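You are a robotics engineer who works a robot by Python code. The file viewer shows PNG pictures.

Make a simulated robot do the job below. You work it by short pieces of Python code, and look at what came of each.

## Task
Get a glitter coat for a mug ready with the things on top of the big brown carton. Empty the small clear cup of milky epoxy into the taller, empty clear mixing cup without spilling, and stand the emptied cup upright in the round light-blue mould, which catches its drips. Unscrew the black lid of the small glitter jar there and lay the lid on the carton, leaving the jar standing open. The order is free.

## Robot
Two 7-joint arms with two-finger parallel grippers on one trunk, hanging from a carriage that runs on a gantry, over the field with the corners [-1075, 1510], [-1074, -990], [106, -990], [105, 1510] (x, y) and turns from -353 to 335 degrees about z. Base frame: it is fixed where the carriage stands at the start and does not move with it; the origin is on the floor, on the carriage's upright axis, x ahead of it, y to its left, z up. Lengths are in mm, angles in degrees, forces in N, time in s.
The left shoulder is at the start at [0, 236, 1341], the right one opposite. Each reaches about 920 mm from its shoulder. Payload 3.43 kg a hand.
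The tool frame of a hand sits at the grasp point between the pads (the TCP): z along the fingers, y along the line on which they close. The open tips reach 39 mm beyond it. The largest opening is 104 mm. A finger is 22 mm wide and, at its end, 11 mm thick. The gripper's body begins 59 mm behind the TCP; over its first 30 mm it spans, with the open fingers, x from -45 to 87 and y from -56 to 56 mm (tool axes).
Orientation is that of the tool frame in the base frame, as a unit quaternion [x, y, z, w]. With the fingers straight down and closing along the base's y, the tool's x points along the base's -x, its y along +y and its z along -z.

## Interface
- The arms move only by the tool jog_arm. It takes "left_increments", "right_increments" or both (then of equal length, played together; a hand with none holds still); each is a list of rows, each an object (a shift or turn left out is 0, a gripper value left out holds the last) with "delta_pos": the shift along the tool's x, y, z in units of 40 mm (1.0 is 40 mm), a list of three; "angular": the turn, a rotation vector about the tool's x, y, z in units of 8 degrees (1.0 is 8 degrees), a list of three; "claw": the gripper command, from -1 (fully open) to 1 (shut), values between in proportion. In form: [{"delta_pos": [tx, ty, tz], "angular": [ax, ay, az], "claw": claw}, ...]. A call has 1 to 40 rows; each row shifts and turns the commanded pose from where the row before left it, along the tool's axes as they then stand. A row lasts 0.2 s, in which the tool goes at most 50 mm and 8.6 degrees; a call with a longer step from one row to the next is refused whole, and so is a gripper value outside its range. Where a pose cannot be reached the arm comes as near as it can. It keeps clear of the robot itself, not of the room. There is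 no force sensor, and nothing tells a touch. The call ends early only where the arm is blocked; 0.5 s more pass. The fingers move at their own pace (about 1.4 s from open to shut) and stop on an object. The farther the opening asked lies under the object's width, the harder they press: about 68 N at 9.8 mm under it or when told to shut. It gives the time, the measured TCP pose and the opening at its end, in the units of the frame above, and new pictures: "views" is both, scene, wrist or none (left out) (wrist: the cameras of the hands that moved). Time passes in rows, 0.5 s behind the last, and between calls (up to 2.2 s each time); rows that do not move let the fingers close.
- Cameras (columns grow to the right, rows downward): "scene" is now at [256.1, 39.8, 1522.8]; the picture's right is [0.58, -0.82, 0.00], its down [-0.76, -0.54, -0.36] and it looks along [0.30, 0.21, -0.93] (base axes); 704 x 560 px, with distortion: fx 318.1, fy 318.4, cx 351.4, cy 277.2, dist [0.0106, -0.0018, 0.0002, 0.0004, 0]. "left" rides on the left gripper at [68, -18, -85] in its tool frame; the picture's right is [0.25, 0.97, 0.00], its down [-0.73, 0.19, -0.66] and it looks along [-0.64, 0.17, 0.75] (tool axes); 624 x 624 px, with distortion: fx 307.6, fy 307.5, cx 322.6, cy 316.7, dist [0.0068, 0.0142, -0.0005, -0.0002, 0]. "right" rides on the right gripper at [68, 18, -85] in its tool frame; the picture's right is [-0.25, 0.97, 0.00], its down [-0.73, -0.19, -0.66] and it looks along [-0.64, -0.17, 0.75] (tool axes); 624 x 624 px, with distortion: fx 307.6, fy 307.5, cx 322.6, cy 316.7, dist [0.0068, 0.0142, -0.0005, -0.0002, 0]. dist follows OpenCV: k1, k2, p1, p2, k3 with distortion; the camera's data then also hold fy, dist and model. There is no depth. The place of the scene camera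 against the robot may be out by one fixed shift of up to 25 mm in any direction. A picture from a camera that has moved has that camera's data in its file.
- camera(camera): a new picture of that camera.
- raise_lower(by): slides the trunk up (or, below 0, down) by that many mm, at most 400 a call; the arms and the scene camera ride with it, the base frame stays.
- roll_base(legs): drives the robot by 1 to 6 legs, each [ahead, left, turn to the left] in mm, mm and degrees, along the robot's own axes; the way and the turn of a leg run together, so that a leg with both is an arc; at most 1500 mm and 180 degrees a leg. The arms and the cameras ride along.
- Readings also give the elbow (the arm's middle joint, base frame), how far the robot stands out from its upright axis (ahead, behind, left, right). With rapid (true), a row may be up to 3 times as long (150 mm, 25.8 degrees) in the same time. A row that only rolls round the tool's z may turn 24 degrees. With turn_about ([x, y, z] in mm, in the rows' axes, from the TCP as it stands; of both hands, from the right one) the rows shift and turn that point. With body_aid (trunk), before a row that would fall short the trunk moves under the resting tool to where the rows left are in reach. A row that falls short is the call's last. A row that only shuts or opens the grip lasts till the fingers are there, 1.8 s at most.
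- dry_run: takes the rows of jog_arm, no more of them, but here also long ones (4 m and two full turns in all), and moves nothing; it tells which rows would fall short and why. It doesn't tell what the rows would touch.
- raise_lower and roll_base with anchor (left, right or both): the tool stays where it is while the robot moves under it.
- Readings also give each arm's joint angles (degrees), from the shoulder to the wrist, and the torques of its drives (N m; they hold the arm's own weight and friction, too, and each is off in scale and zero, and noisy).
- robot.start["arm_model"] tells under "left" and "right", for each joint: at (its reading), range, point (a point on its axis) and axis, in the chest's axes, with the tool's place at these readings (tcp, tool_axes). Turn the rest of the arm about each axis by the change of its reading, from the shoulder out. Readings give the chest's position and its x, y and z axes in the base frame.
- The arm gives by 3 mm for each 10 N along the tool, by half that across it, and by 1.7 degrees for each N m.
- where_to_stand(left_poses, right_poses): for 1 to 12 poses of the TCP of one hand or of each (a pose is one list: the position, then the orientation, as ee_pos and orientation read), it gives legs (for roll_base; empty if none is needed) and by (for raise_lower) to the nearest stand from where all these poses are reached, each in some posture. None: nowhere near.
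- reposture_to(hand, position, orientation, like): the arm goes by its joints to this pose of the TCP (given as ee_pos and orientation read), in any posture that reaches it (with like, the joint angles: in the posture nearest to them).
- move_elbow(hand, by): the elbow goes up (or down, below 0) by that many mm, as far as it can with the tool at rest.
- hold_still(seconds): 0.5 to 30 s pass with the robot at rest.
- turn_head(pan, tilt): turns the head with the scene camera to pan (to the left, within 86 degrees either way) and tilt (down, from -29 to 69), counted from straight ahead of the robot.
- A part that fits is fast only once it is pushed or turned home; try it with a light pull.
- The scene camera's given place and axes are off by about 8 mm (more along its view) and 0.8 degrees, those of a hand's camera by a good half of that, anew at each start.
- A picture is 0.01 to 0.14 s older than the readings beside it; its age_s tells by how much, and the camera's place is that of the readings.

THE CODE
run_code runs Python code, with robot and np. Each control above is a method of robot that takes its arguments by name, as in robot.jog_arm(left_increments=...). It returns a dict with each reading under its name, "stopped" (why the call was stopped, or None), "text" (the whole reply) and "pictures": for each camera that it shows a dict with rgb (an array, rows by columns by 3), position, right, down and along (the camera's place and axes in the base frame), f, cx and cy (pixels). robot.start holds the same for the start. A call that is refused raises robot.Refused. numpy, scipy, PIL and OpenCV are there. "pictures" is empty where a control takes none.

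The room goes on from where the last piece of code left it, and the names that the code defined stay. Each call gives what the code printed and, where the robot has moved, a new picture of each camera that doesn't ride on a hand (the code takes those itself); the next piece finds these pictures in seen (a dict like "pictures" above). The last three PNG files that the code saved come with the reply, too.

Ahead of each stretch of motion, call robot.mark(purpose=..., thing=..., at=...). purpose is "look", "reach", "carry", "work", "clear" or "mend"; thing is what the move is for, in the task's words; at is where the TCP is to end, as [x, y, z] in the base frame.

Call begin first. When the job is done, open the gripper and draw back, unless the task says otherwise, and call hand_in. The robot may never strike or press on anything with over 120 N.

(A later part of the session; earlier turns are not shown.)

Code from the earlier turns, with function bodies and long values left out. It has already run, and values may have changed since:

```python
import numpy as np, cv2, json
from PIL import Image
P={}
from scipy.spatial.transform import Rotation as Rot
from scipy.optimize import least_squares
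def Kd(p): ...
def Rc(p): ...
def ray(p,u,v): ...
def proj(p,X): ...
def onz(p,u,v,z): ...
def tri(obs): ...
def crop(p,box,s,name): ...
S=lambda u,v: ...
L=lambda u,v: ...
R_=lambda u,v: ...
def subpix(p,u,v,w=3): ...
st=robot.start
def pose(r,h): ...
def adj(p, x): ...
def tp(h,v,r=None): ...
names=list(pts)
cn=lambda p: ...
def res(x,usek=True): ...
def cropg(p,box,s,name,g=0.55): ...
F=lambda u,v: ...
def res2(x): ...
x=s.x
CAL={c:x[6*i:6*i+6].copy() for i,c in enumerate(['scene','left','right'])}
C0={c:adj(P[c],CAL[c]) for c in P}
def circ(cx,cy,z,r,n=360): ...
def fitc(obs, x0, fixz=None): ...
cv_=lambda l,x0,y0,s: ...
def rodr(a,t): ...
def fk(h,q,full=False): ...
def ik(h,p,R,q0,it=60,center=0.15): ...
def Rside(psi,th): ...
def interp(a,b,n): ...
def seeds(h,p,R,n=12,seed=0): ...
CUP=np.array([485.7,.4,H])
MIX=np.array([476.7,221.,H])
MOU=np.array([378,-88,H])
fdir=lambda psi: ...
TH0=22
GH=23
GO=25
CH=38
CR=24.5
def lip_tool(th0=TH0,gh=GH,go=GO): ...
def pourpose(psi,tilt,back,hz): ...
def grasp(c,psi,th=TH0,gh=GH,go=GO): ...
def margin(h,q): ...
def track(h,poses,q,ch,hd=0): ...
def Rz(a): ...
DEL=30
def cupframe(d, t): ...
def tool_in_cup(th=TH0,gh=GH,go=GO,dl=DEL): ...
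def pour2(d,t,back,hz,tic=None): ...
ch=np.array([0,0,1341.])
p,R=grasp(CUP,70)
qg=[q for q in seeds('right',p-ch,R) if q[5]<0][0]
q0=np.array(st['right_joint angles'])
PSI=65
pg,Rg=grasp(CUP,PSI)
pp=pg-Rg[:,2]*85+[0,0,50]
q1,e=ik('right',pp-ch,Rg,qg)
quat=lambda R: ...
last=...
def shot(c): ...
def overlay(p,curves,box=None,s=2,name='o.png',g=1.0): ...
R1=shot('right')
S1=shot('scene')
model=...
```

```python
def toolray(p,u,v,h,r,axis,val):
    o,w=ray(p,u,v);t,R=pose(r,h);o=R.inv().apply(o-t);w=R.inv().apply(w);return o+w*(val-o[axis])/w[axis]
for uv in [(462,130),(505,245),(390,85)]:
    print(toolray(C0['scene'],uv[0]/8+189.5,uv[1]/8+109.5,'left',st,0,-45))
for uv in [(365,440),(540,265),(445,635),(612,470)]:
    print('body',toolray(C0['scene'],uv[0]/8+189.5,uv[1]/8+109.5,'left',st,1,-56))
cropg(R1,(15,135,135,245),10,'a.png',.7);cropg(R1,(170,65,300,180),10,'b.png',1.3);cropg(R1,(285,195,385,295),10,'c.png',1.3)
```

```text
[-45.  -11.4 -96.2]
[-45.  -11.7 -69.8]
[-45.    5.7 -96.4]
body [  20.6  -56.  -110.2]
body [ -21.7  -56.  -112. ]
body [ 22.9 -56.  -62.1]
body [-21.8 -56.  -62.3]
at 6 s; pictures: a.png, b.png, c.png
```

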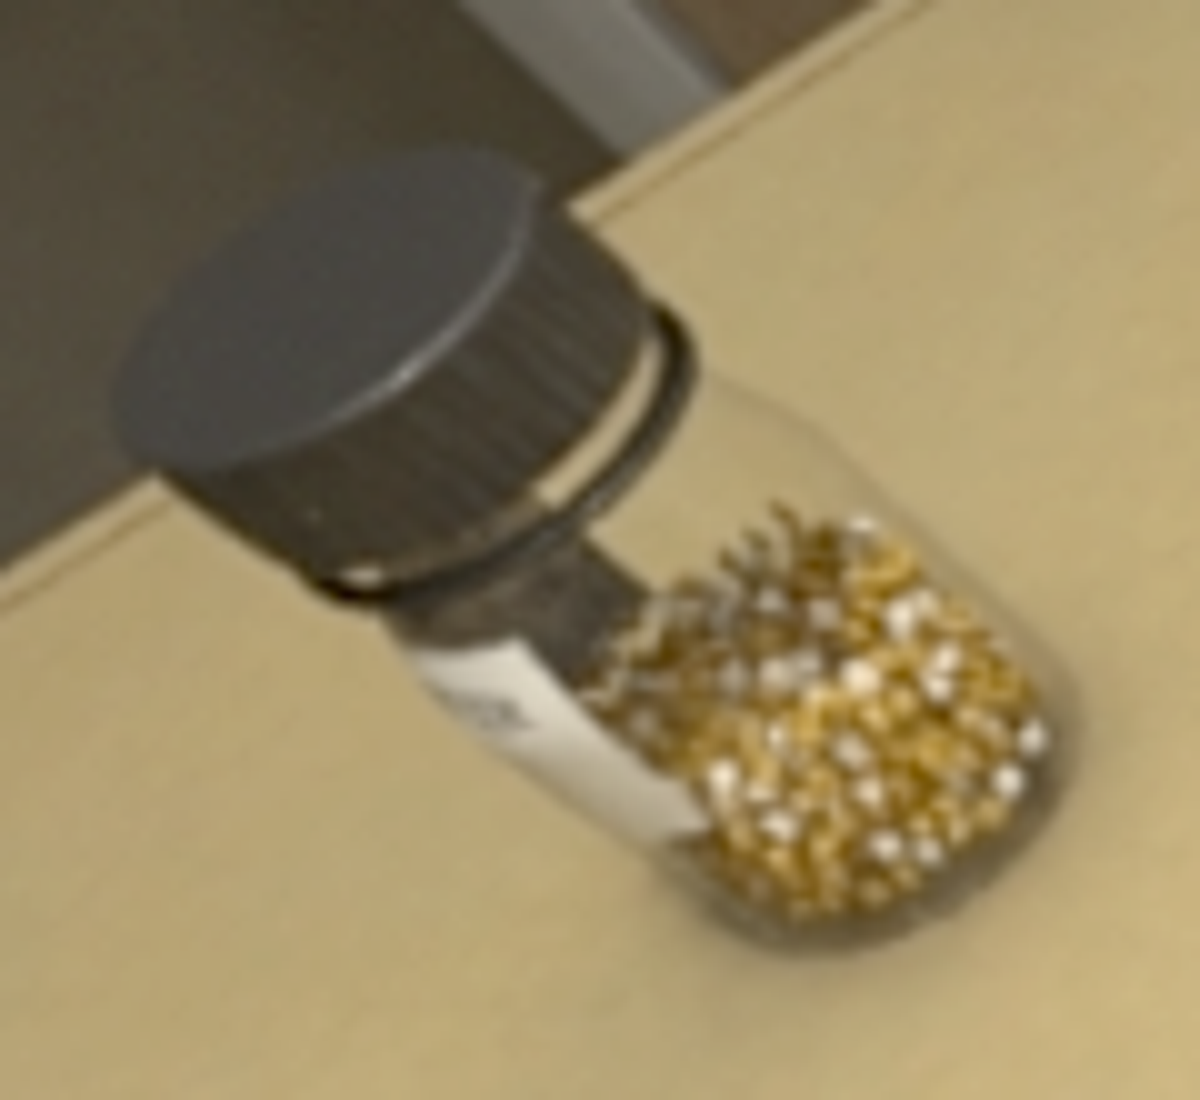

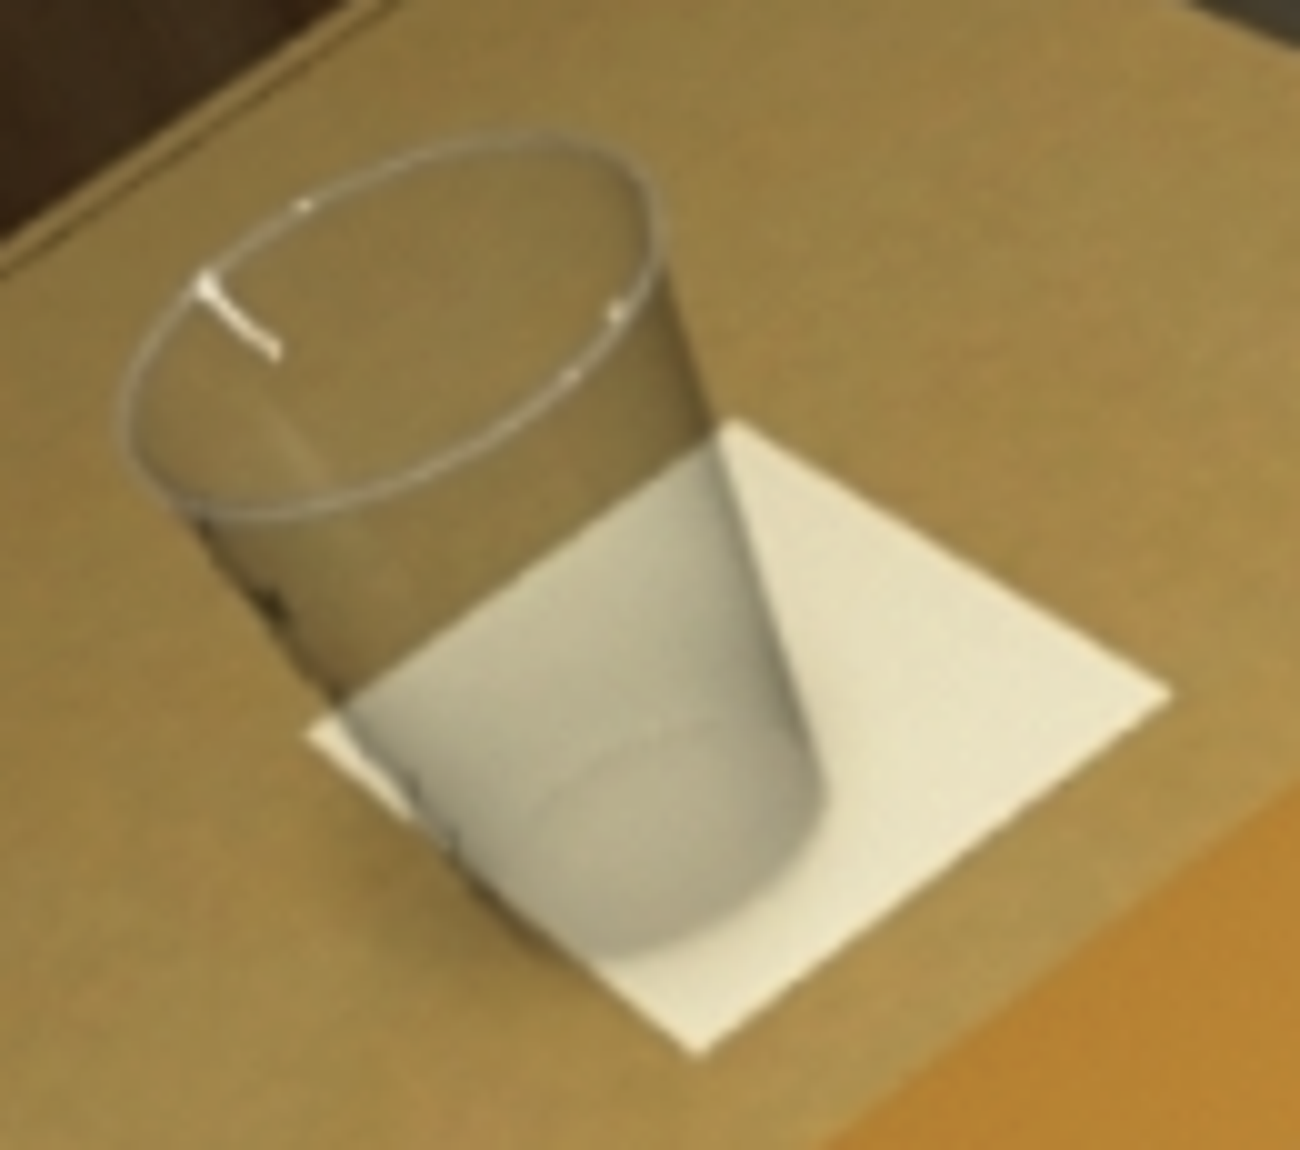

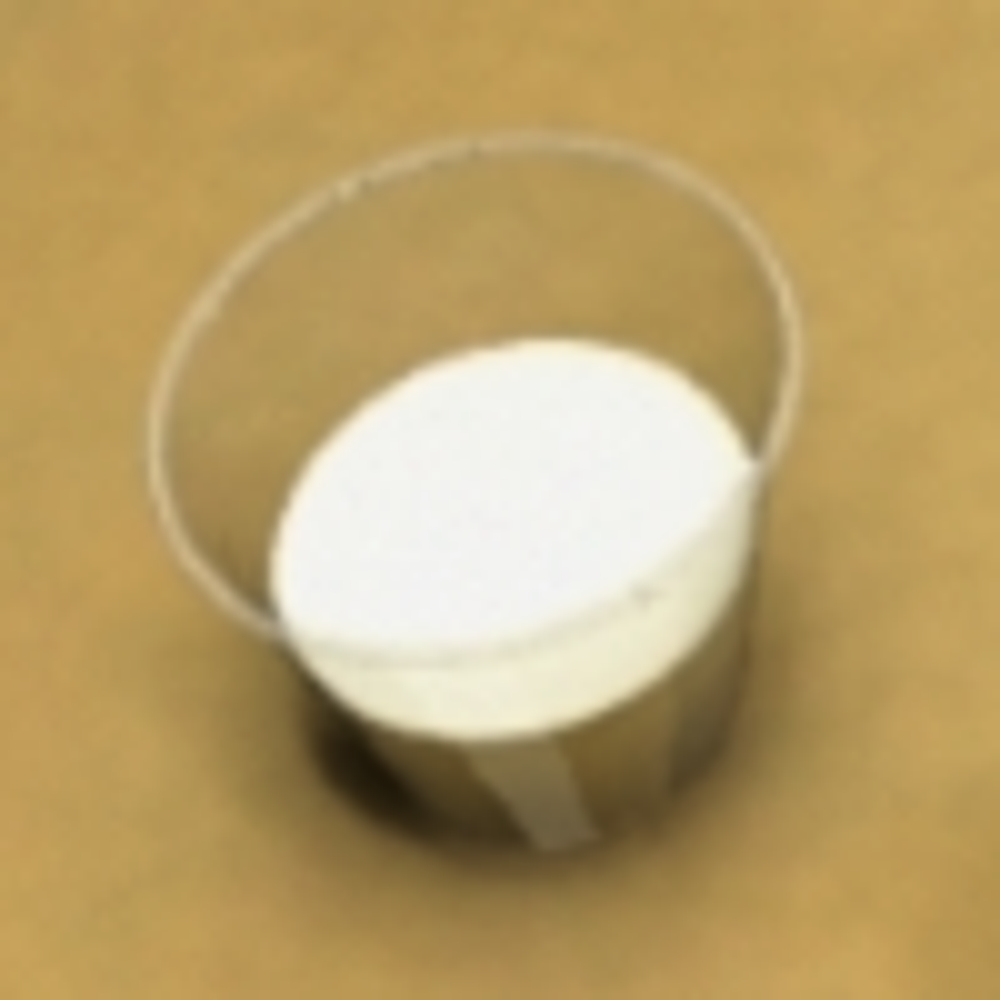

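```python
R1raw=robot.camera(camera='right')['pictures']['right']
extra={'l1':(734/10+169.5,417/10+64.5),'l2':(303/10+169.5,735/10+64.5),'l3':(697/10+169.5,1058/10+64.5),'l4':(1175/10+169.5,693/10+64.5),'fl':(476/2-.5,85/2-.5),'t1':(723/2-.5,189/2-.5),'t2':(784/2-.5,215/2-.5)}
def res3(x):
    r=list(res2(x[:-6]));p=adj(adj(R1raw,x[12:18]),x[-6:]);r+=list(x[-6:-3]/.7)+list(x[-3:]/.12)
    for k,uv in extra.items():
        i=names.index(k);r+=list((proj(p,[x[19+2*i],x[20+2*i],x[18]])[0]-uv)/(.5 if k[0]=='l' else 1))
    return np.array(r)
s=least_squares(res3,np.r_[x,np.zeros(6)]);x3=s.x;cov=np.linalg.inv(s.jac.T@s.jac)
print(s.cost,x3[:18].reshape(3,6).round(2).tolist(),x3[18],np.sqrt(cov[18,18]),x3[-10:],s.fun[-14:])
CAL={c:x3[6*i:6*i+6].copy() for i,c in enumerate(['scene','left','right'])}; H=x3[18]
C0={c:adj(P[c],CAL[c]) for c in P};R1=adj(adj(R1raw,CAL['right']),x3[-6:])
print('small rim',fitc([(C0['right'],cv_([(355,151),(173,400),(355,652),(538,400),(225,225),(484,225),(484,578)],280,0,8)),(R1,cv_([(530,138),(350,190),(157,440),(220,595),(400,660),(640,592),(793,360),(720,195)],285,195,10))],[480,0,830,22]))
print('epoxy',fitc([(C0['right'],cv_([(355,208),(213,400),(355,597),(497,400)],280,0,8)),(R1,cv_([(555,337),(270,570),(480,740),(755,500),(370,408),(680,660)],285,195,10))],[480,0,830,22]))
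print('small bottom',fitc([(R1,cv_([(560,850),(670,810),(745,700),(420,820)],285,195,10))],[485,0,H,18],H))
print('mix rim',fitc([(C0['left'],cv_([(168,385),(200,275),(300,222),(345,678),(235,575),(672,560),(600,380),(500,275)],100,110,8)),(R1,cv_([(540,135),(305,205),(123,415),(250,517),(572,377),(660,230)],170,65,10))],[480,230,850,28]))
lidS=(C0['scene'],cv_([(255,707),(143,812),(358,812),(177,737),(327,735)],265,235,10))
print('lid top',fitc([lidS,(R1,cv_([(450,147),(280,200),(113,405),(200,468),(402,378),(535,200)],15,135,10))],[300,240,840,22]))
for z in (820,825,830):
  print('lid bot',fitc([(R1,cv_([(650,320),(600,425),(530,492),(440,545),(350,570)],15,135,10))],[300,240,z,22],z))
for z in (816,820,824):
  print('ring',fitc([(R1,cv_([(697,360),(660,450),(580,525),(460,580),(360,606)],15,135,10))],[300,240,z,22],z))
print('jar base',fitc([(C0['scene'],cv_([(385,865),(280,968),(355,938),(215,945)],265,235,10)),(R1,cv_([(1078,730),(1040,830),(940,915),(820,957),(730,925)],15,135,10))],[300,250,H,22],H+1))
print('mould',fitc([(C0['scene'],cv_([(370,636),(167,850),(410,1108),(612,890),(545,715),(225,705)],390,295,10)),(R1,cv_([(555,711),(440,766),(390,880),(685,845),(650,757)],0,0,2))],[350,-100,800,50]))
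for z in (780,783): print('mould floor',fitc([(R1,cv_([(565,735),(425,880),(470,776),(650,780)],0,0,2))],[350,-100,800,50],z))
```

```text
16.302520857876818 [[-6.43, 9.46, -13.22, -0.32, 0.58, -0.81], [3.89, 0.45, 10.15, -0.07, -0.09, 0.06], [0.61, -1.0, -1.26, -0.1, 0.06, -0.26]] 780.0246714984119 1.3897568044774797 [ 10.4  52.4  38.6 -30.   -0.    0.2   0.    0.   -0.1  -0. ] [ 0.1  0.4  0.1 -0.1  0.3 -0.4 -0.5  0.4 -1.3 -1.   0.6  0.4  0.3  0.3]
small rim (array([485.8,   0.3, 818.8,  23.6]), 0.24)
epoxy (array([485.6,   0.4, 802.3,  18.9]), 0.28)
small bottom (array([485.9,   2. , 780. ,  16.2]), 0.12)
mix rim (array([476.7, 220.2, 837.4,  29.4]), 0.26)
lid top (array([307.5, 240.5, 847. ,  22.5]), 0.36)
lid bot (array([ 154842.6, -379396.4,     820. ,  409904.6]), 3.09)
lid bot (array([299.7, 264.3, 825. ,  23. ]), 0.05)
lid bot (array([303.9, 251.7, 830. ,  22.3]), 0.05)
ring (array([  35158. , -173986.9,     816. ,  177698. ]), 3.43)
ring (array([300.1, 266.2, 820. ,  23.8]), 0.48)
ring (array([303.4, 256.4, 824. ,  23.2]), 0.48)
jar base (array([305.8, 241.9, 781. ,  23.4]), 0.18)
mould (array([377.5, -87.2, 797.5,  49.1]), 0.18)
mould floor (array([376.1, -84.9, 780. ,  44.9]), 0.15)
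mould floor (array([377. , -85.8, 783. ,  44.3]), 0.15)
at 6 s; pictures: none, as the robot has not moved
```

```python
H=780.
CUP=np.array([485.8,.4,H]);MIX=np.array([476.7,220.4,H]);MOU=np.array([377.4,-87,H]);JAR=np.array([306.5,241.2,H])
CMD={'right':(pp.copy(),Rg.copy()),'left':(np.array(st['left_ee_pos']),Rot.from_quat(st['left_orientation']).as_matrix())}
claw=lambda w:float(np.clip(1-2*w/104,-1,1))
def rows(h,poses,widths=None):
    p0,R0=CMD[h];out=[]
    for i,(p,R) in enumerate(poses):
        d=R0.T@(p-p0);a=np.degrees(Rot.from_matrix(R0.T@R).as_rotvec())
        row={'delta_pos':(d/40).tolist(),'angular':(a/8).tolist()}
        if widths is not None and widths[i] is not None: row['claw']=claw(widths[i])
        out.append(row);p0,R0=p,R
    return out
def stats(h,poses):
    rw=rows(h,poses);return len(rw),max(np.linalg.norm(r['delta_pos'])*40 for r in rw).round(1),max(np.linalg.norm(r['angular'])*8 for r in rw).round(1)
def report(r,hs=('left','right')):
    print('t',r['t'],'stopped',r['stopped'],'chest',r['chest position'])
    for h in hs:
        p,R=pose(r,h);print(h,p,'err',p-CMD[h][0],np.degrees(Rot.from_matrix(R.as_matrix()@CMD[h][1].T).as_rotvec()),'w',r[h+'_grip_width'],'q',r[h+'_joint angles'],'tq',r[h+'_joint torques'])
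def go(right=None,left=None,rw=None,lw=None,**kw):
    global last
    a={}
    if right: a['right_increments']=rows('right',right,rw)
    if left: a['left_increments']=rows('left',left,lw)
    r=robot.jog_arm(**a,**kw);last=r
    if right: CMD['right']=right[-1]
    if left: CMD['left']=left[-1]
    report(r,[h for h,v in (('left',left),('right',right)) if v])
    if r['stopped']: print(r['text'])
    return r
def ease(n,k=1.):
    s=np.arange(1,n+1)/n; return (1-k)*s+k*(3*s**2-2*s**3)
def bez(ctrl,s):
    c=[np.array(x,float) for x in ctrl]
    while len(c)>1: c=[a+(b-a)*s for a,b in zip(c[:-1],c[1:])]
    return c[0]
def slerp(R0,R1,s): return Rot.from_rotvec(Rot.from_matrix(R1@R0.T).as_rotvec()*np.clip(s,0,1)).as_matrix()@R0
def sm(s): s=np.clip(s,0,1); return 3*s**2-2*s**3
TH0=24;GH=22;GO=25;CH=39;CR=24.2;PSI=75
pg,Rg=grasp(CUP,PSI,TH0,GH,GO)
p0,R0=CMD['right']
path=[(bez([p0,pg-Rg[:,2]*55+[0,0,5],pg],s),slerp(R0,Rg,s*1.5)) for s in ease(10)]
print(stats('right',path))
r=go(right=path,rw=[76]*10)
R2=shot('right')
overlay(R2,[circ(485.8,.3,818.8,23.6,40),circ(485.6,.4,802.3,18.9,40),circ(485.8,.4,780,16.3,40),circ(476.7,220.2,837.4,29.4,40)],s=2,name='right.png')
```

```text
(10, np.float64(16.9), np.float64(2.3))
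t 8.4 stopped None chest [-0.3, 0.5, 1329.9]
right [480.2 -21.6 811.6] err [ 0.3  0.1 -0.6] [-0.1 -0.1 -0.2] w 76.4 q [-3.4, -2.9, 18.9, 60.3, 92.1, -80.1, 107.1] tq [1.42, 11.35, 14.87, 8.93, 0.91, 0.31, -0.18]
at 8 s; pictures: scene, right.png
```

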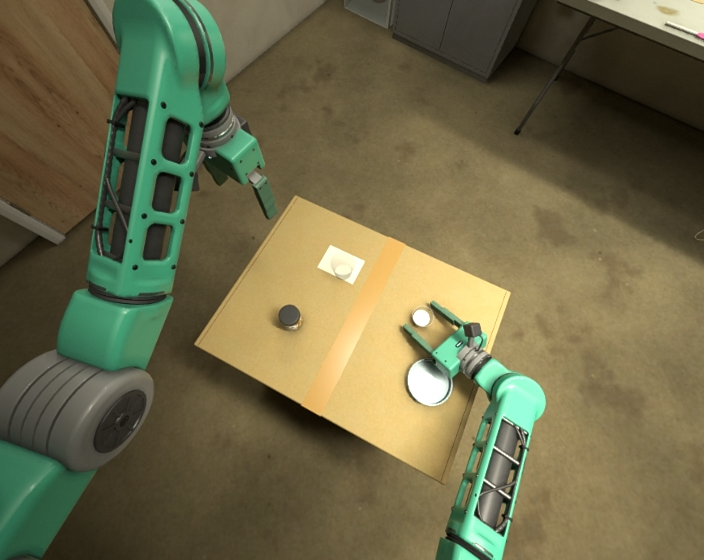

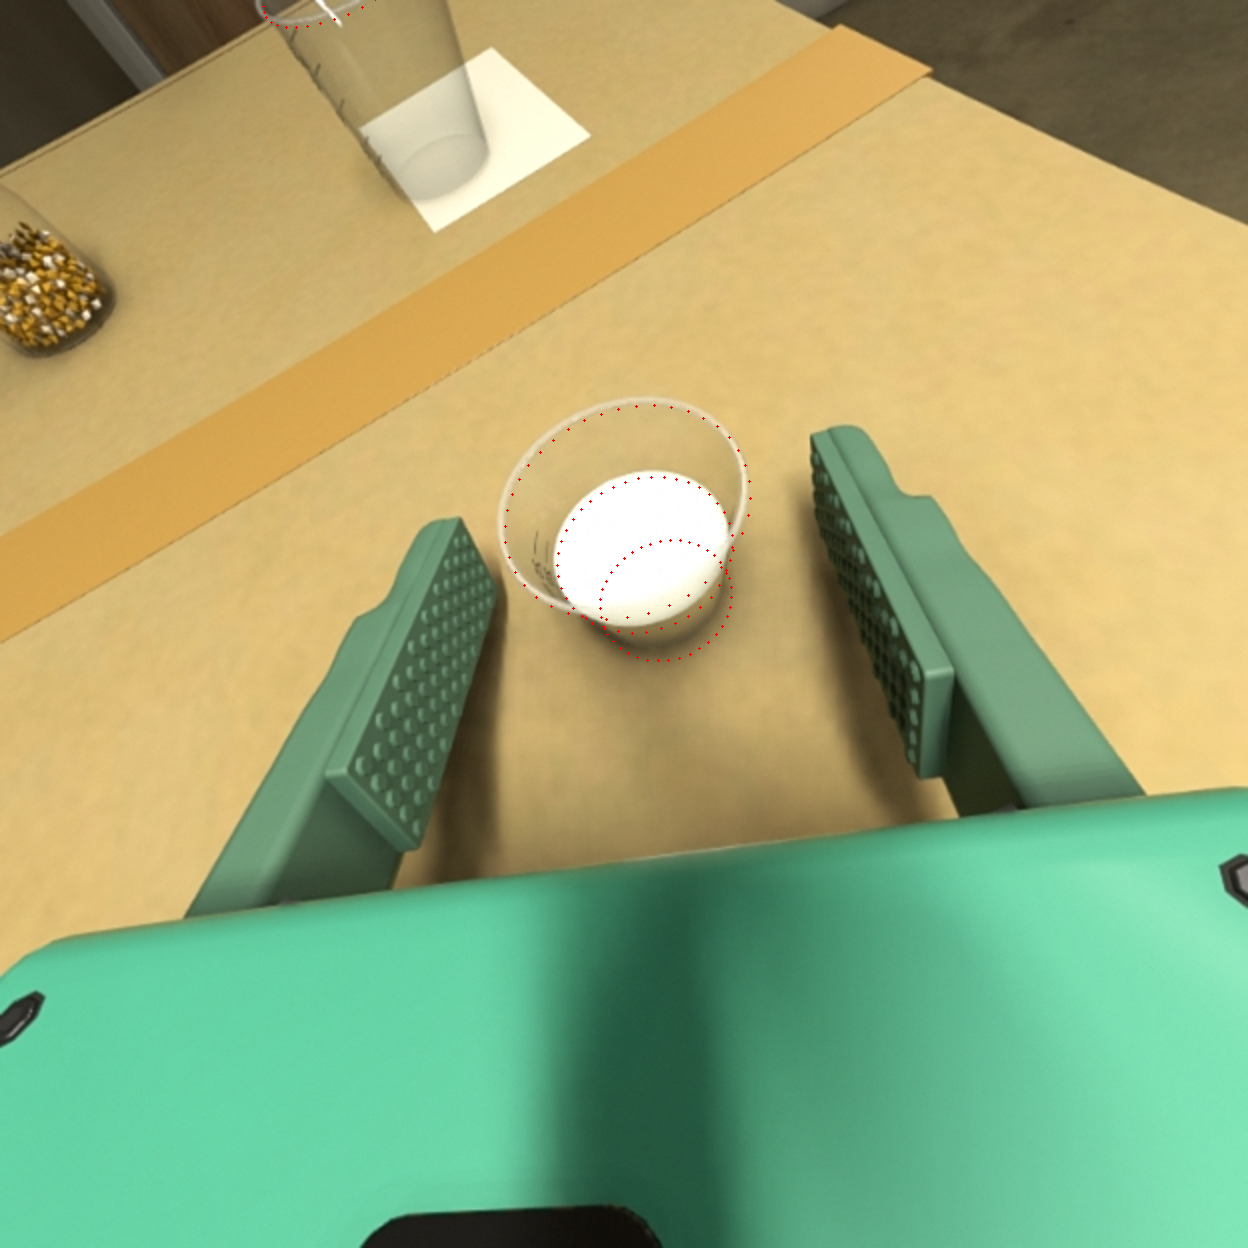

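```python
r=go(right=[CMD['right']]*2,rw=[42.5]*2)
R3=shot('right')
overlay(R3,[circ(485.8,.3,818.8,23.6,40),circ(485.6,.4,802.3,18.9,40)],(200,150,460,410),s=5,name='right.png',g=1.3)
```

```text
t 9.8 stopped None chest [-0.3, 0.5, 1329.9]
right [480.3 -21.6 811.7] err [ 0.4  0.1 -0.5] [-0.1 -0.1 -0.2] w 43.5 q [-3.4, -2.9, 19.0, 60.3, 92.1, -80.1, 107.1] tq [0.75, 12.0, 14.91, 8.8, 0.96, 0.28, -0.16]
at 10 s; pictures: scene, right.png
```

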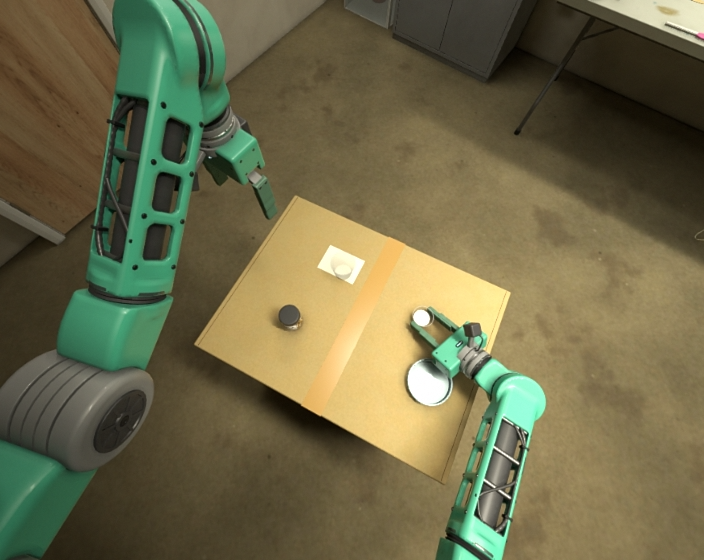

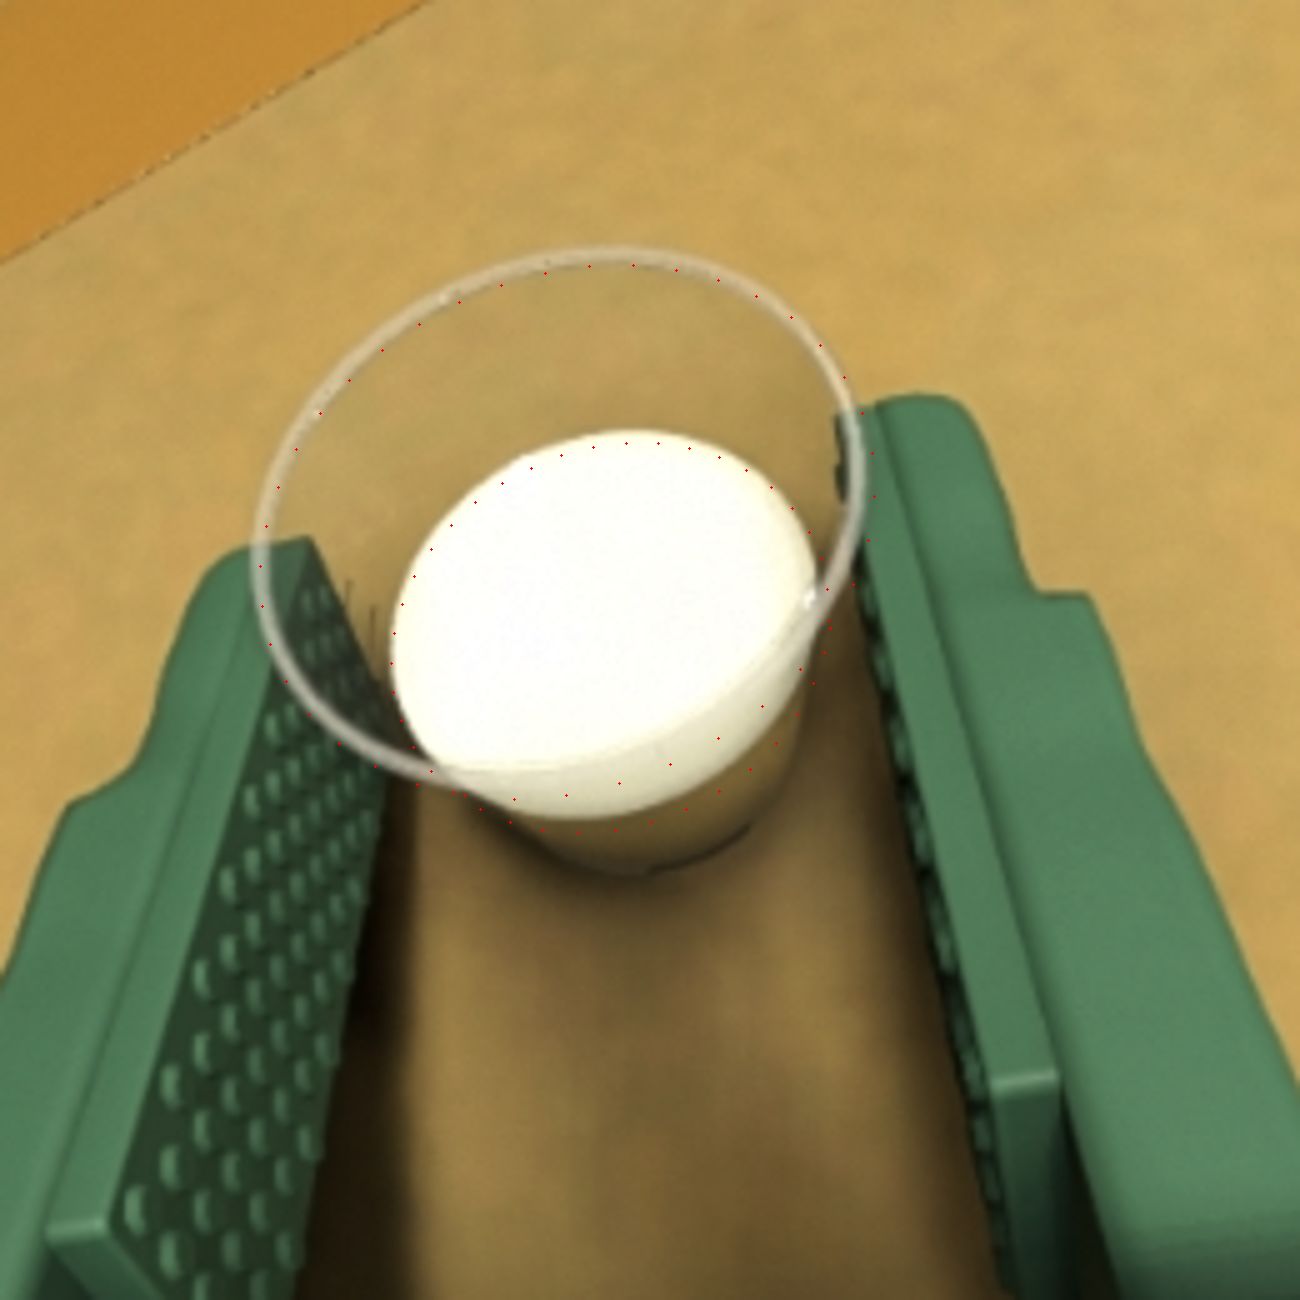

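```python
r=robot.camera(camera='right');print({k:v for k,v in r.items() if k not in('pictures','text')})
def rim_pts(p,guess,w=4,n=60,sign=1):
    # snap projected curve to bright ridge
    from scipy.ndimage import map_coordinates,gaussian_filter
    g=gaussian_filter(p['rgb'][:,:,2].astype(float),.7)
    uv=proj(p,guess);T=np.roll(uv,-1,0)-np.roll(uv,1,0);N=np.c_[T[:,1],-T[:,0]];N/=np.linalg.norm(N,axis=1)[:,None]
    s=np.arange(-w,w+.01,.2);out=[]
    for a,nn in zip(uv,N):
        f=lambda o:map_coordinates(g,[(a[1]+(s+o)*nn[1]),(a[0]+(s+o)*nn[0])],order=3,prefilter=False)
        v=sign*(f(0)-np.maximum(f(2.5),f(-2.5)));i=v.argmax()
        if v[i]>8 and 0<i<len(s)-1: out.append(a+s[i]*nn)
    return out
uv=rim_pts(R3,circ(485.8,.9,819.3,23.6,60));print(len(uv))
print(fitc([(R3,uv),(C0['right'],cv_([(355,151),(173,400),(355,652),(538,400),(225,225),(484,225),(484,578)],280,0,8))],[485,0,819,23.6]))
print(fitc([(R3,uv)],[485,0,819,23.6],819.5))
def dfun(t): return 115+45*np.clip((t-35)/85,0,1)
def hzf(t): return np.interp(t,[0,20,35,50,70,90,130],[47,38,30,23,16,13,13])
def backf(t): return np.interp(t,[0,35,60,90,130],[14,11,10,7,3])
tic=tool_in_cup(TH0,GH,GO,DEL)
def ppose(t): return pour2(dfun(t),t,backf(t),hzf(t),tic)
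# clearance model
def boxpts(x,y,z,st_=3):
    g=np.array(np.meshgrid(*[np.linspace(a,b,max(2,int(abs(b-a)/st_)+1)) for a,b in (x,y,z)])).reshape(3,-1).T
    e=(np.isclose(g[:,0],x[0])|np.isclose(g[:,0],x[1])|np.isclose(g[:,1],y[0])|np.isclose(g[:,1],y[1])|np.isclose(g[:,2],z[0])|np.isclose(g[:,2],z[1]));return g[e]
def handpts(h,w):
    s=1 if h=='right' else -1;a=w/2
    D={'fingers':np.concatenate([boxpts((-11,11),(k*a,k*(a+11)),(15,39),2) for k in(1,-1)]+[boxpts((-11,11),(k*a,k*(a+17)),(-59,15)) for k in(1,-1)]),
       'body':np.concatenate([boxpts((-24,24),(-56,56),(-112,-59),5),boxpts((-45,-24),(-14,14),(-100,-68),5)]),
       'wrist':np.concatenate([circ(0,0,z,r,24) for z,r in((-112,38),(-140,38),(-170,45),(-214,60),(-250,60))])}
    al=np.array([-.64,-.17*s,.75]);ri=np.array([-.25*s,.97,0]);dn=np.array([-.73,-.19*s,-.66])
    b=boxpts((-15,15),(-15,15),(-31,0),5);D['cam']=np.array([68,18*s,-85])+b@np.array([ri,dn,al])
    return D
def conepts(r0,r1,h): return np.concatenate([circ(0,0,z,r0+(r1-r0)*z/h,48) for z in np.linspace(0,h,int(h/2.5)+1)])
from scipy.spatial import cKDTree
obst={'mix':cKDTree(conepts(21,30,58)+MIX),'jar':cKDTree(np.r_[conepts(24,24,67),circ(0,0,67,12,20)]+JAR)}
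pt,Rt=tic;cupT=(conepts(16.5,CR,CH)-pt)@Rt
for t in range(0,131,10):
    p,R=ppose(t);D=handpts('right',44);D['cup']=cupT
    W={k:v@R.T+p for k,v in D.items()}
    print(t,p,{k:round(obst['mix'].query(v)[0].min()) for k,v in W.items()},'jar',round(min(obst['jar'].query(v)[0].min() for v in W.values())),'zmin',round(min(v[:,2].min() for v in W.values())-H))
pa,Ra=ppose(20);p0,R0=CMD['right']
carry=[(bez([p0,p0+[0,0,95],p0+[0,60,95],pa+[0,-50,5],pa],s),slerp(R0,Ra,sm((s-.15)/.85)**1.5)) for s in ease(18)]
print(stats('right',carry))
for p,R in carry:
    W=np.r_[cupT,handpts('right',44)['fingers']]@R.T+p;print(p,round(obst['mix'].query(W)[0].min()),round(np.degrees(np.arccos((R@Rt.T)[2,2]))),end=' | ')
full=carry+[ppose(t) for t in range(25,126,5)]
print(robot.dry_run(right_increments=rows('right',full))['text'])
```

```text
{'stopped': None, 'taken': ''}
46
(array([485.7,   0.8, 820.1,  23. ]), 0.37)
(array([485.7,   1.3, 819.5,  23.1]), 0.33)
0 [490.9 163.  878.2] {'fingers': 14, 'body': 99, 'wrist': 152, 'cam': 159, 'cup': 8} jar 136 zmin 66
10 [490.7 163.3 881.4] {'fingers': 11, 'body': 103, 'wrist': 156, 'cam': 160, 'cup': 6} jar 137 zmin 63
20 [490.  164.9 884.6] {'fingers': 9, 'body': 106, 'wrist': 159, 'cam': 160, 'cup': 5} jar 136 zmin 62
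30 [488.7 167.6 886.7] {'fingers': 8, 'body': 106, 'wrist': 159, 'cam': 158, 'cup': 8} jar 134 zmin 61
40 [489.3 171.8 888.7] {'fingers': 8, 'body': 106, 'wrist': 159, 'cam': 154, 'cup': 10} jar 135 zmin 61
50 [491.  177.3 890.3] {'fingers': 7, 'body': 103, 'wrist': 156, 'cam': 146, 'cup': 11} jar 137 zmin 60
60 [491.2 183.6 892.2] {'fingers': 6, 'body': 100, 'wrist': 154, 'cam': 137, 'cup': 12} jar 132 zmin 62
70 [489.4 190.5 893. ] {'fingers': 5, 'body': 96, 'wrist': 150, 'cam': 127, 'cup': 13} jar 125 zmin 63
80 [486.  197.1 894.6] {'fingers': 6, 'body': 92, 'wrist': 145, 'cam': 119, 'cup': 15} jar 118 zmin 63
90 [481.2 203.  895. ] {'fingers': 6, 'body': 88, 'wrist': 140, 'cam': 111, 'cup': 17} jar 101 zmin 64
100 [475.3 208.  895.5] {'fingers': 8, 'body': 84, 'wrist': 136, 'cam': 106, 'cup': 21} jar 75 zmin 66
110 [468.5 211.6 894.7] {'fingers': 11, 'body': 81, 'wrist': 132, 'cam': 101, 'cup': 23} jar 48 zmin 69
120 [461.4 213.8 892.5] {'fingers': 13, 'body': 77, 'wrist': 127, 'cam': 98, 'cup': 23} jar 20 zmin 71
130 [454.  216.5 889.1] {'fingers': 16, 'body': 73, 'wrist': 124, 'cam': 95, 'cup': 22} jar 1 zmin 60
(18, np.float64(20.0), np.float64(3.6))
[479.9 -21.6 815.5] 167 0 | [479.9 -21.2 824.5] 166 0 | [479.9 -19.8 837.3] 164 0 | [480.  -16.3 851.7] 160 0 | [480.1 -10.  865.6] 156 0 | [480.5  -0.5 877.6] 148 0 | [481.   12.4 886.7] 138 1 | [481.9  28.3 892.5] 125 2 | [483.   46.6 895.4] 110 4 | [484.4  66.3 895.9] 92 7 | [485.8  86.2 894.7] 74 11 | [487.2 105.3 892.6] 57 14 | [488.3 122.6 890.2] 41 16 | [489.2 137.4 888.1] 28 18 | [489.7 149.2 886.5] 18 19 | [489.9 157.8 885.4] 10 20 | [490.  163.1 884.8] 6 20 | [490.  164.9 884.6] 5 20 | every row is in reach
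at 10 s; pictures: scene
```

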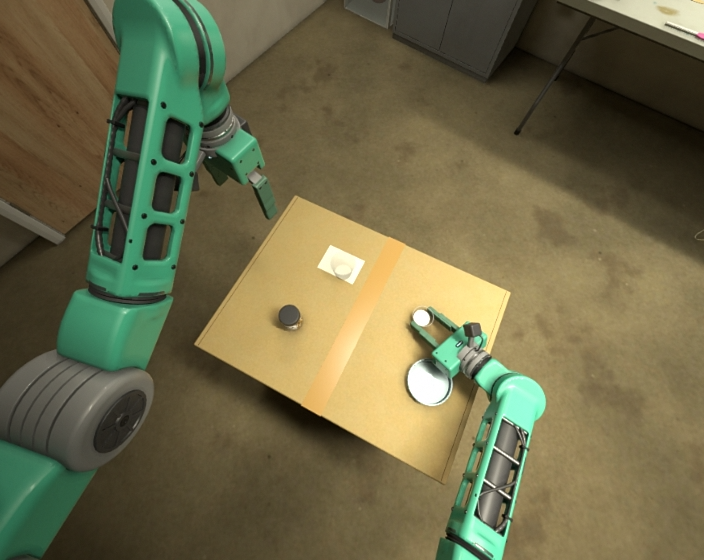

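```python
def hzf(t): return np.interp(t,[0,20,35,50,70,90,130],[50,41,32,25,19,15,12])
for d0,d1 in ((115,115),(115,125),(115,135),(110,120)):
    dfun=lambda t: d0+(d1-d0)*np.clip((t-35)/85,0,1)
    out=[]
    for t in (20,40,70,100,110,120,130):
        p,R=ppose(t);D=handpts('right',44);D['cup']=cupT
        W=np.concatenate(list(D.values()))@R.T+p
        out.append((t,round(obst['mix'].query(W)[0].min()),round(obst['jar'].query(W)[0].min()),round(W[:,2].min()-H)))
    print(d0,d1,out,'wrist',p-R[:,2]*214)
    pa,Ra=ppose(20)
    print(robot.dry_run(right_increments=rows('right',interp(CMD['right'],(pa,Ra),5)+[ppose(t) for t in range(25,126,5)]))['text'])
```

```text
115 115 [(20, 8, 137, 65), (40, 10, 133, 63), (70, 8, 109, 66), (100, 10, 76, 67), (110, 11, 65, 69), (120, 13, 53, 71), (130, 15, 39, 59)] wrist [295.1 351.5 961.8]
right hand would fall short: row 24, 25, 26 (row 24: joint 7 at its end (1 is at the shoulder); short by 4.0 mm and 3.0 degrees; the last pose is in reach with the trunk moved by -100.0 mm; with body_aid the robot looks for a place from which the rows are in reach)
115 125 [(20, 8, 137, 65), (40, 10, 134, 63), (70, 8, 112, 66), (100, 10, 79, 67), (110, 11, 66, 69), (120, 13, 51, 71), (130, 15, 34, 59)] wrist [275.1 318.  961.8]
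every row is in reach
115 135 [(20, 8, 137, 65), (40, 10, 134, 63), (70, 8, 116, 66), (100, 10, 84, 67), (110, 11, 71, 69), (120, 13, 56, 71), (130, 15, 37, 59)] wrist [261.2 281.5 961.8]
every row is in reach
110 120 [(20, 8, 133, 65), (40, 10, 130, 63), (70, 8, 108, 66), (100, 10, 77, 67), (110, 11, 65, 69), (120, 13, 51, 71), (130, 15, 36, 59)] wrist [284.4 335.2 961.8]
right hand would fall short: row 25, 26 (row 25: the arm is stretched; short by 3.0 mm and 3.0 degrees; the last pose is in reach with the trunk moved by -50.0 mm; with body_aid the robot looks for a place from which the rows are in reach)
at 10 s; pictures: scene
```

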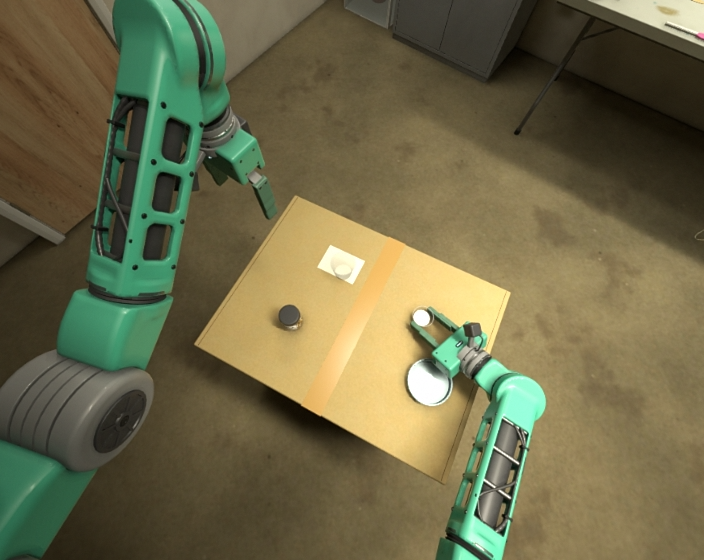

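```python
def dfun(t): return 115+23*np.clip((t-35)/85,0,1)
pa,Ra=ppose(20);p0,R0=CMD['right']
carry=[(bez([p0,p0+[0,0,90],p0+[0,60,90],pa+[0,-50,5],pa],s),slerp(R0,Ra,sm((s-.15)/.85)**1.5)) for s in ease(17)]
robot.mark(purpose='carry',thing='small clear cup of milky epoxy',at=pa.round(1).tolist())
r=go(right=carry)
def cupcurves(r):
    p,R=pose(r,'right');R=R.as_matrix()
    return [((c-pt)@Rt)@R.T+p for c in (circ(0,0,39.5,23.2,40),)]
R4=shot('right')
overlay(R4,cupcurves(r)+[circ(476.7,220.2,837.4,29.4,40),circ(476.7,220.6,780,20.7,30)],(150,40,500,390),s=3.6,name='right.png',g=1.2)
```

```text
t 13.5 stopped None chest [-0.3, 0.5, 1329.9]
right [487.7 164.9 887. ] err [-2.3  0.  -0.6] [ 0.2  0.1 -0. ] w 43.5 q [-28.0, 6.7, 26.5, 58.0, 61.5, -72.9, 127.0] tq [0.11, 16.61, 17.88, 9.69, 0.62, 0.82, -0.33]
at 14 s; pictures: scene, right.png
```

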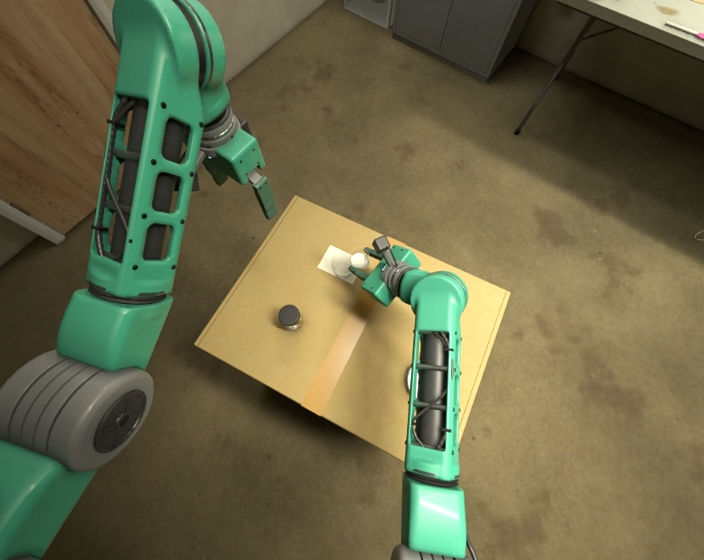

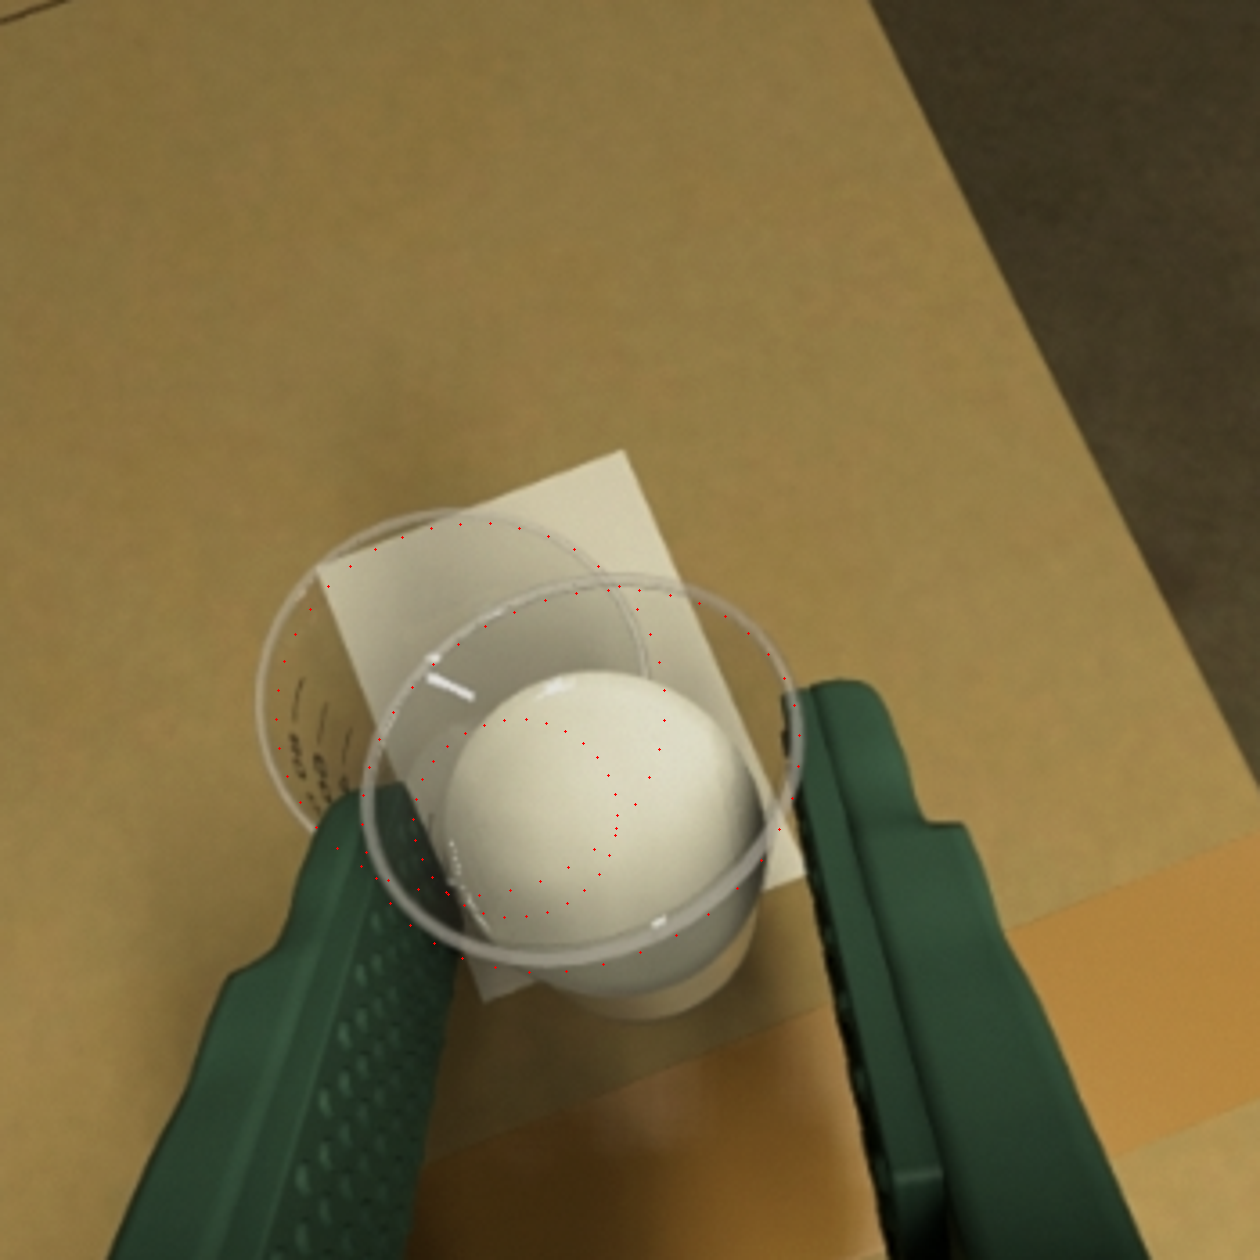

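```python
R4=shot('right')
print(R4['position'],tp('right',[68,18,-85],last))
uv=cv_([(455,512),(345,548),(262,700),(310,828),(560,540),(645,660),(285,610)],150,40,3.6)
for z in (835,837.4,840): print(fitc([(R4,uv)],[476,220,z,29],z))
for k,(u,v) in {'l1':(624,450),'l2':(316,568),'l3':(484,1002),'l4':(806,872)}.items():
    i=names.index(k);print(k,onz(R4,u/3.6+149.5,v/3.6+39.5,H),x3[19+2*i:21+2*i])
L1=shot('left');S2=shot('scene')
overlay(L1,[circ(476.7,220.2,837.4,29.4,40)]+cupcurves(last),(20,70,280,260),s=5,name='left.png',g=1.2)
overlay(S2,[circ(476.7,220.2,837.4,29.4,30)]+cupcurves(last),(310,225,410,305),s=10,name='s.png',g=1.2)
```

```text
[488.1 148.6 996.4] [486.2 146.  995.7]
(array([474.5, 223.5, 835. ,  29.9]), 0.22)
(array([474.7, 222.4, 837.4,  29.4]), 0.22)
(array([474.9, 221.2, 840. ,  29. ]), 0.22)
l1 [516.  293.6 780. ] [518.  292.2]
l2 [447.3 282.9 780. ] [449.  281.3]
l3 [462.8 185.  780. ] [464.9 182.7]
l4 [531.  196.1 780. ] [533.2 193.5]
at 14 s; pictures: left.png, s.png
```

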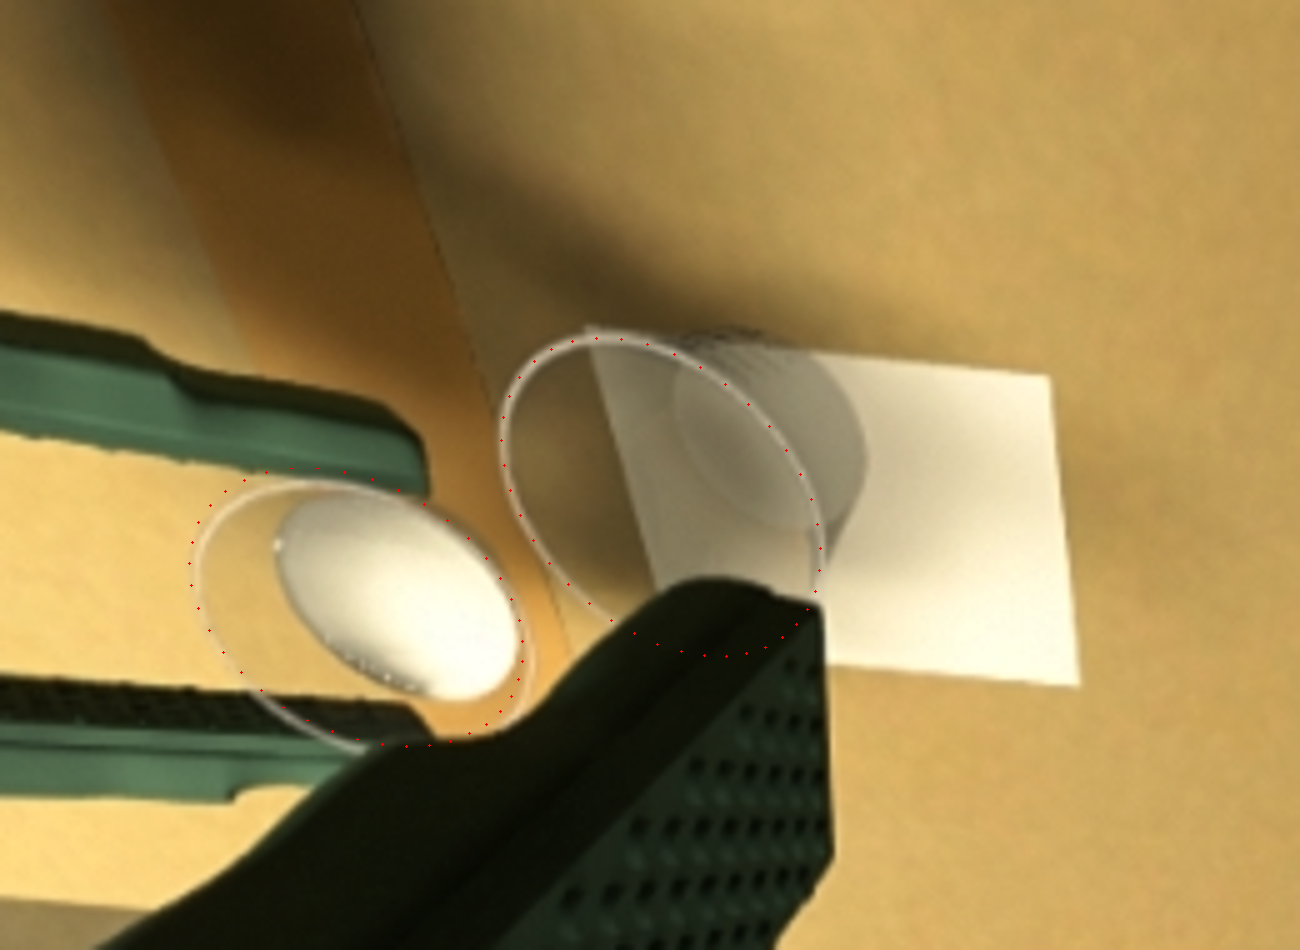

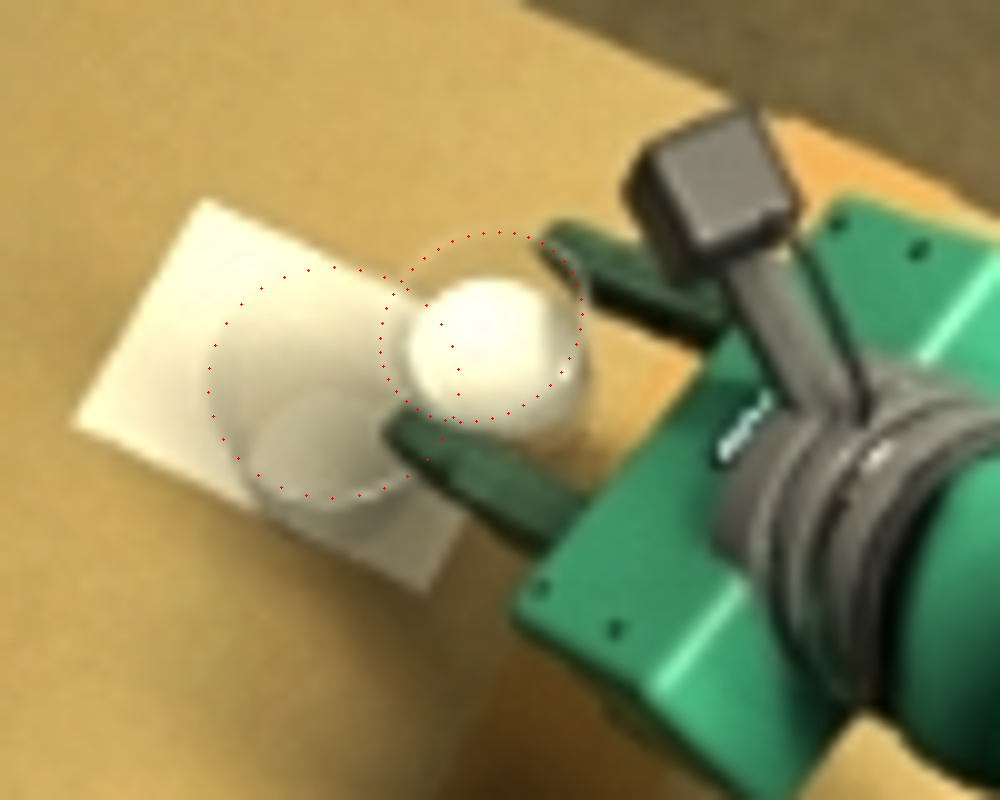

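```python
MIX=np.array([476.2,222.2,H])
ts=[22,26,30,33,36,38.5,41,43.5,46,48.5,51,53.5,56]
robot.mark(purpose='work',thing='pour the epoxy into the mixing cup',at=ppose(120)[0].round(1).tolist())
r=go(right=[ppose(t) for t in ts],views='wrist')
R5=adj(r['pictures']['right'],CAL['right']);L5=shot('left')
overlay(R5,[],(150,120,480,420),s=3.6,name='right.png',g=1.1)
overlay(L5,[],(20,70,280,260),s=5,name='left.png',g=1.1)
```

```text
t 16.5 stopped None chest [-0.4, 0.7, 1329.9]
right [486.1 182.5 894.6] err [-0.9  0.9  0.8] [ 0.2 -0.  -0.1] w 43.5 q [-40.1, 10.2, 30.3, 56.8, 25.3, -82.0, 137.8] tq [1.2, 17.64, 18.35, 9.24, -0.1, 0.5, -0.16]
at 17 s; pictures: scene, right.png, left.png
```

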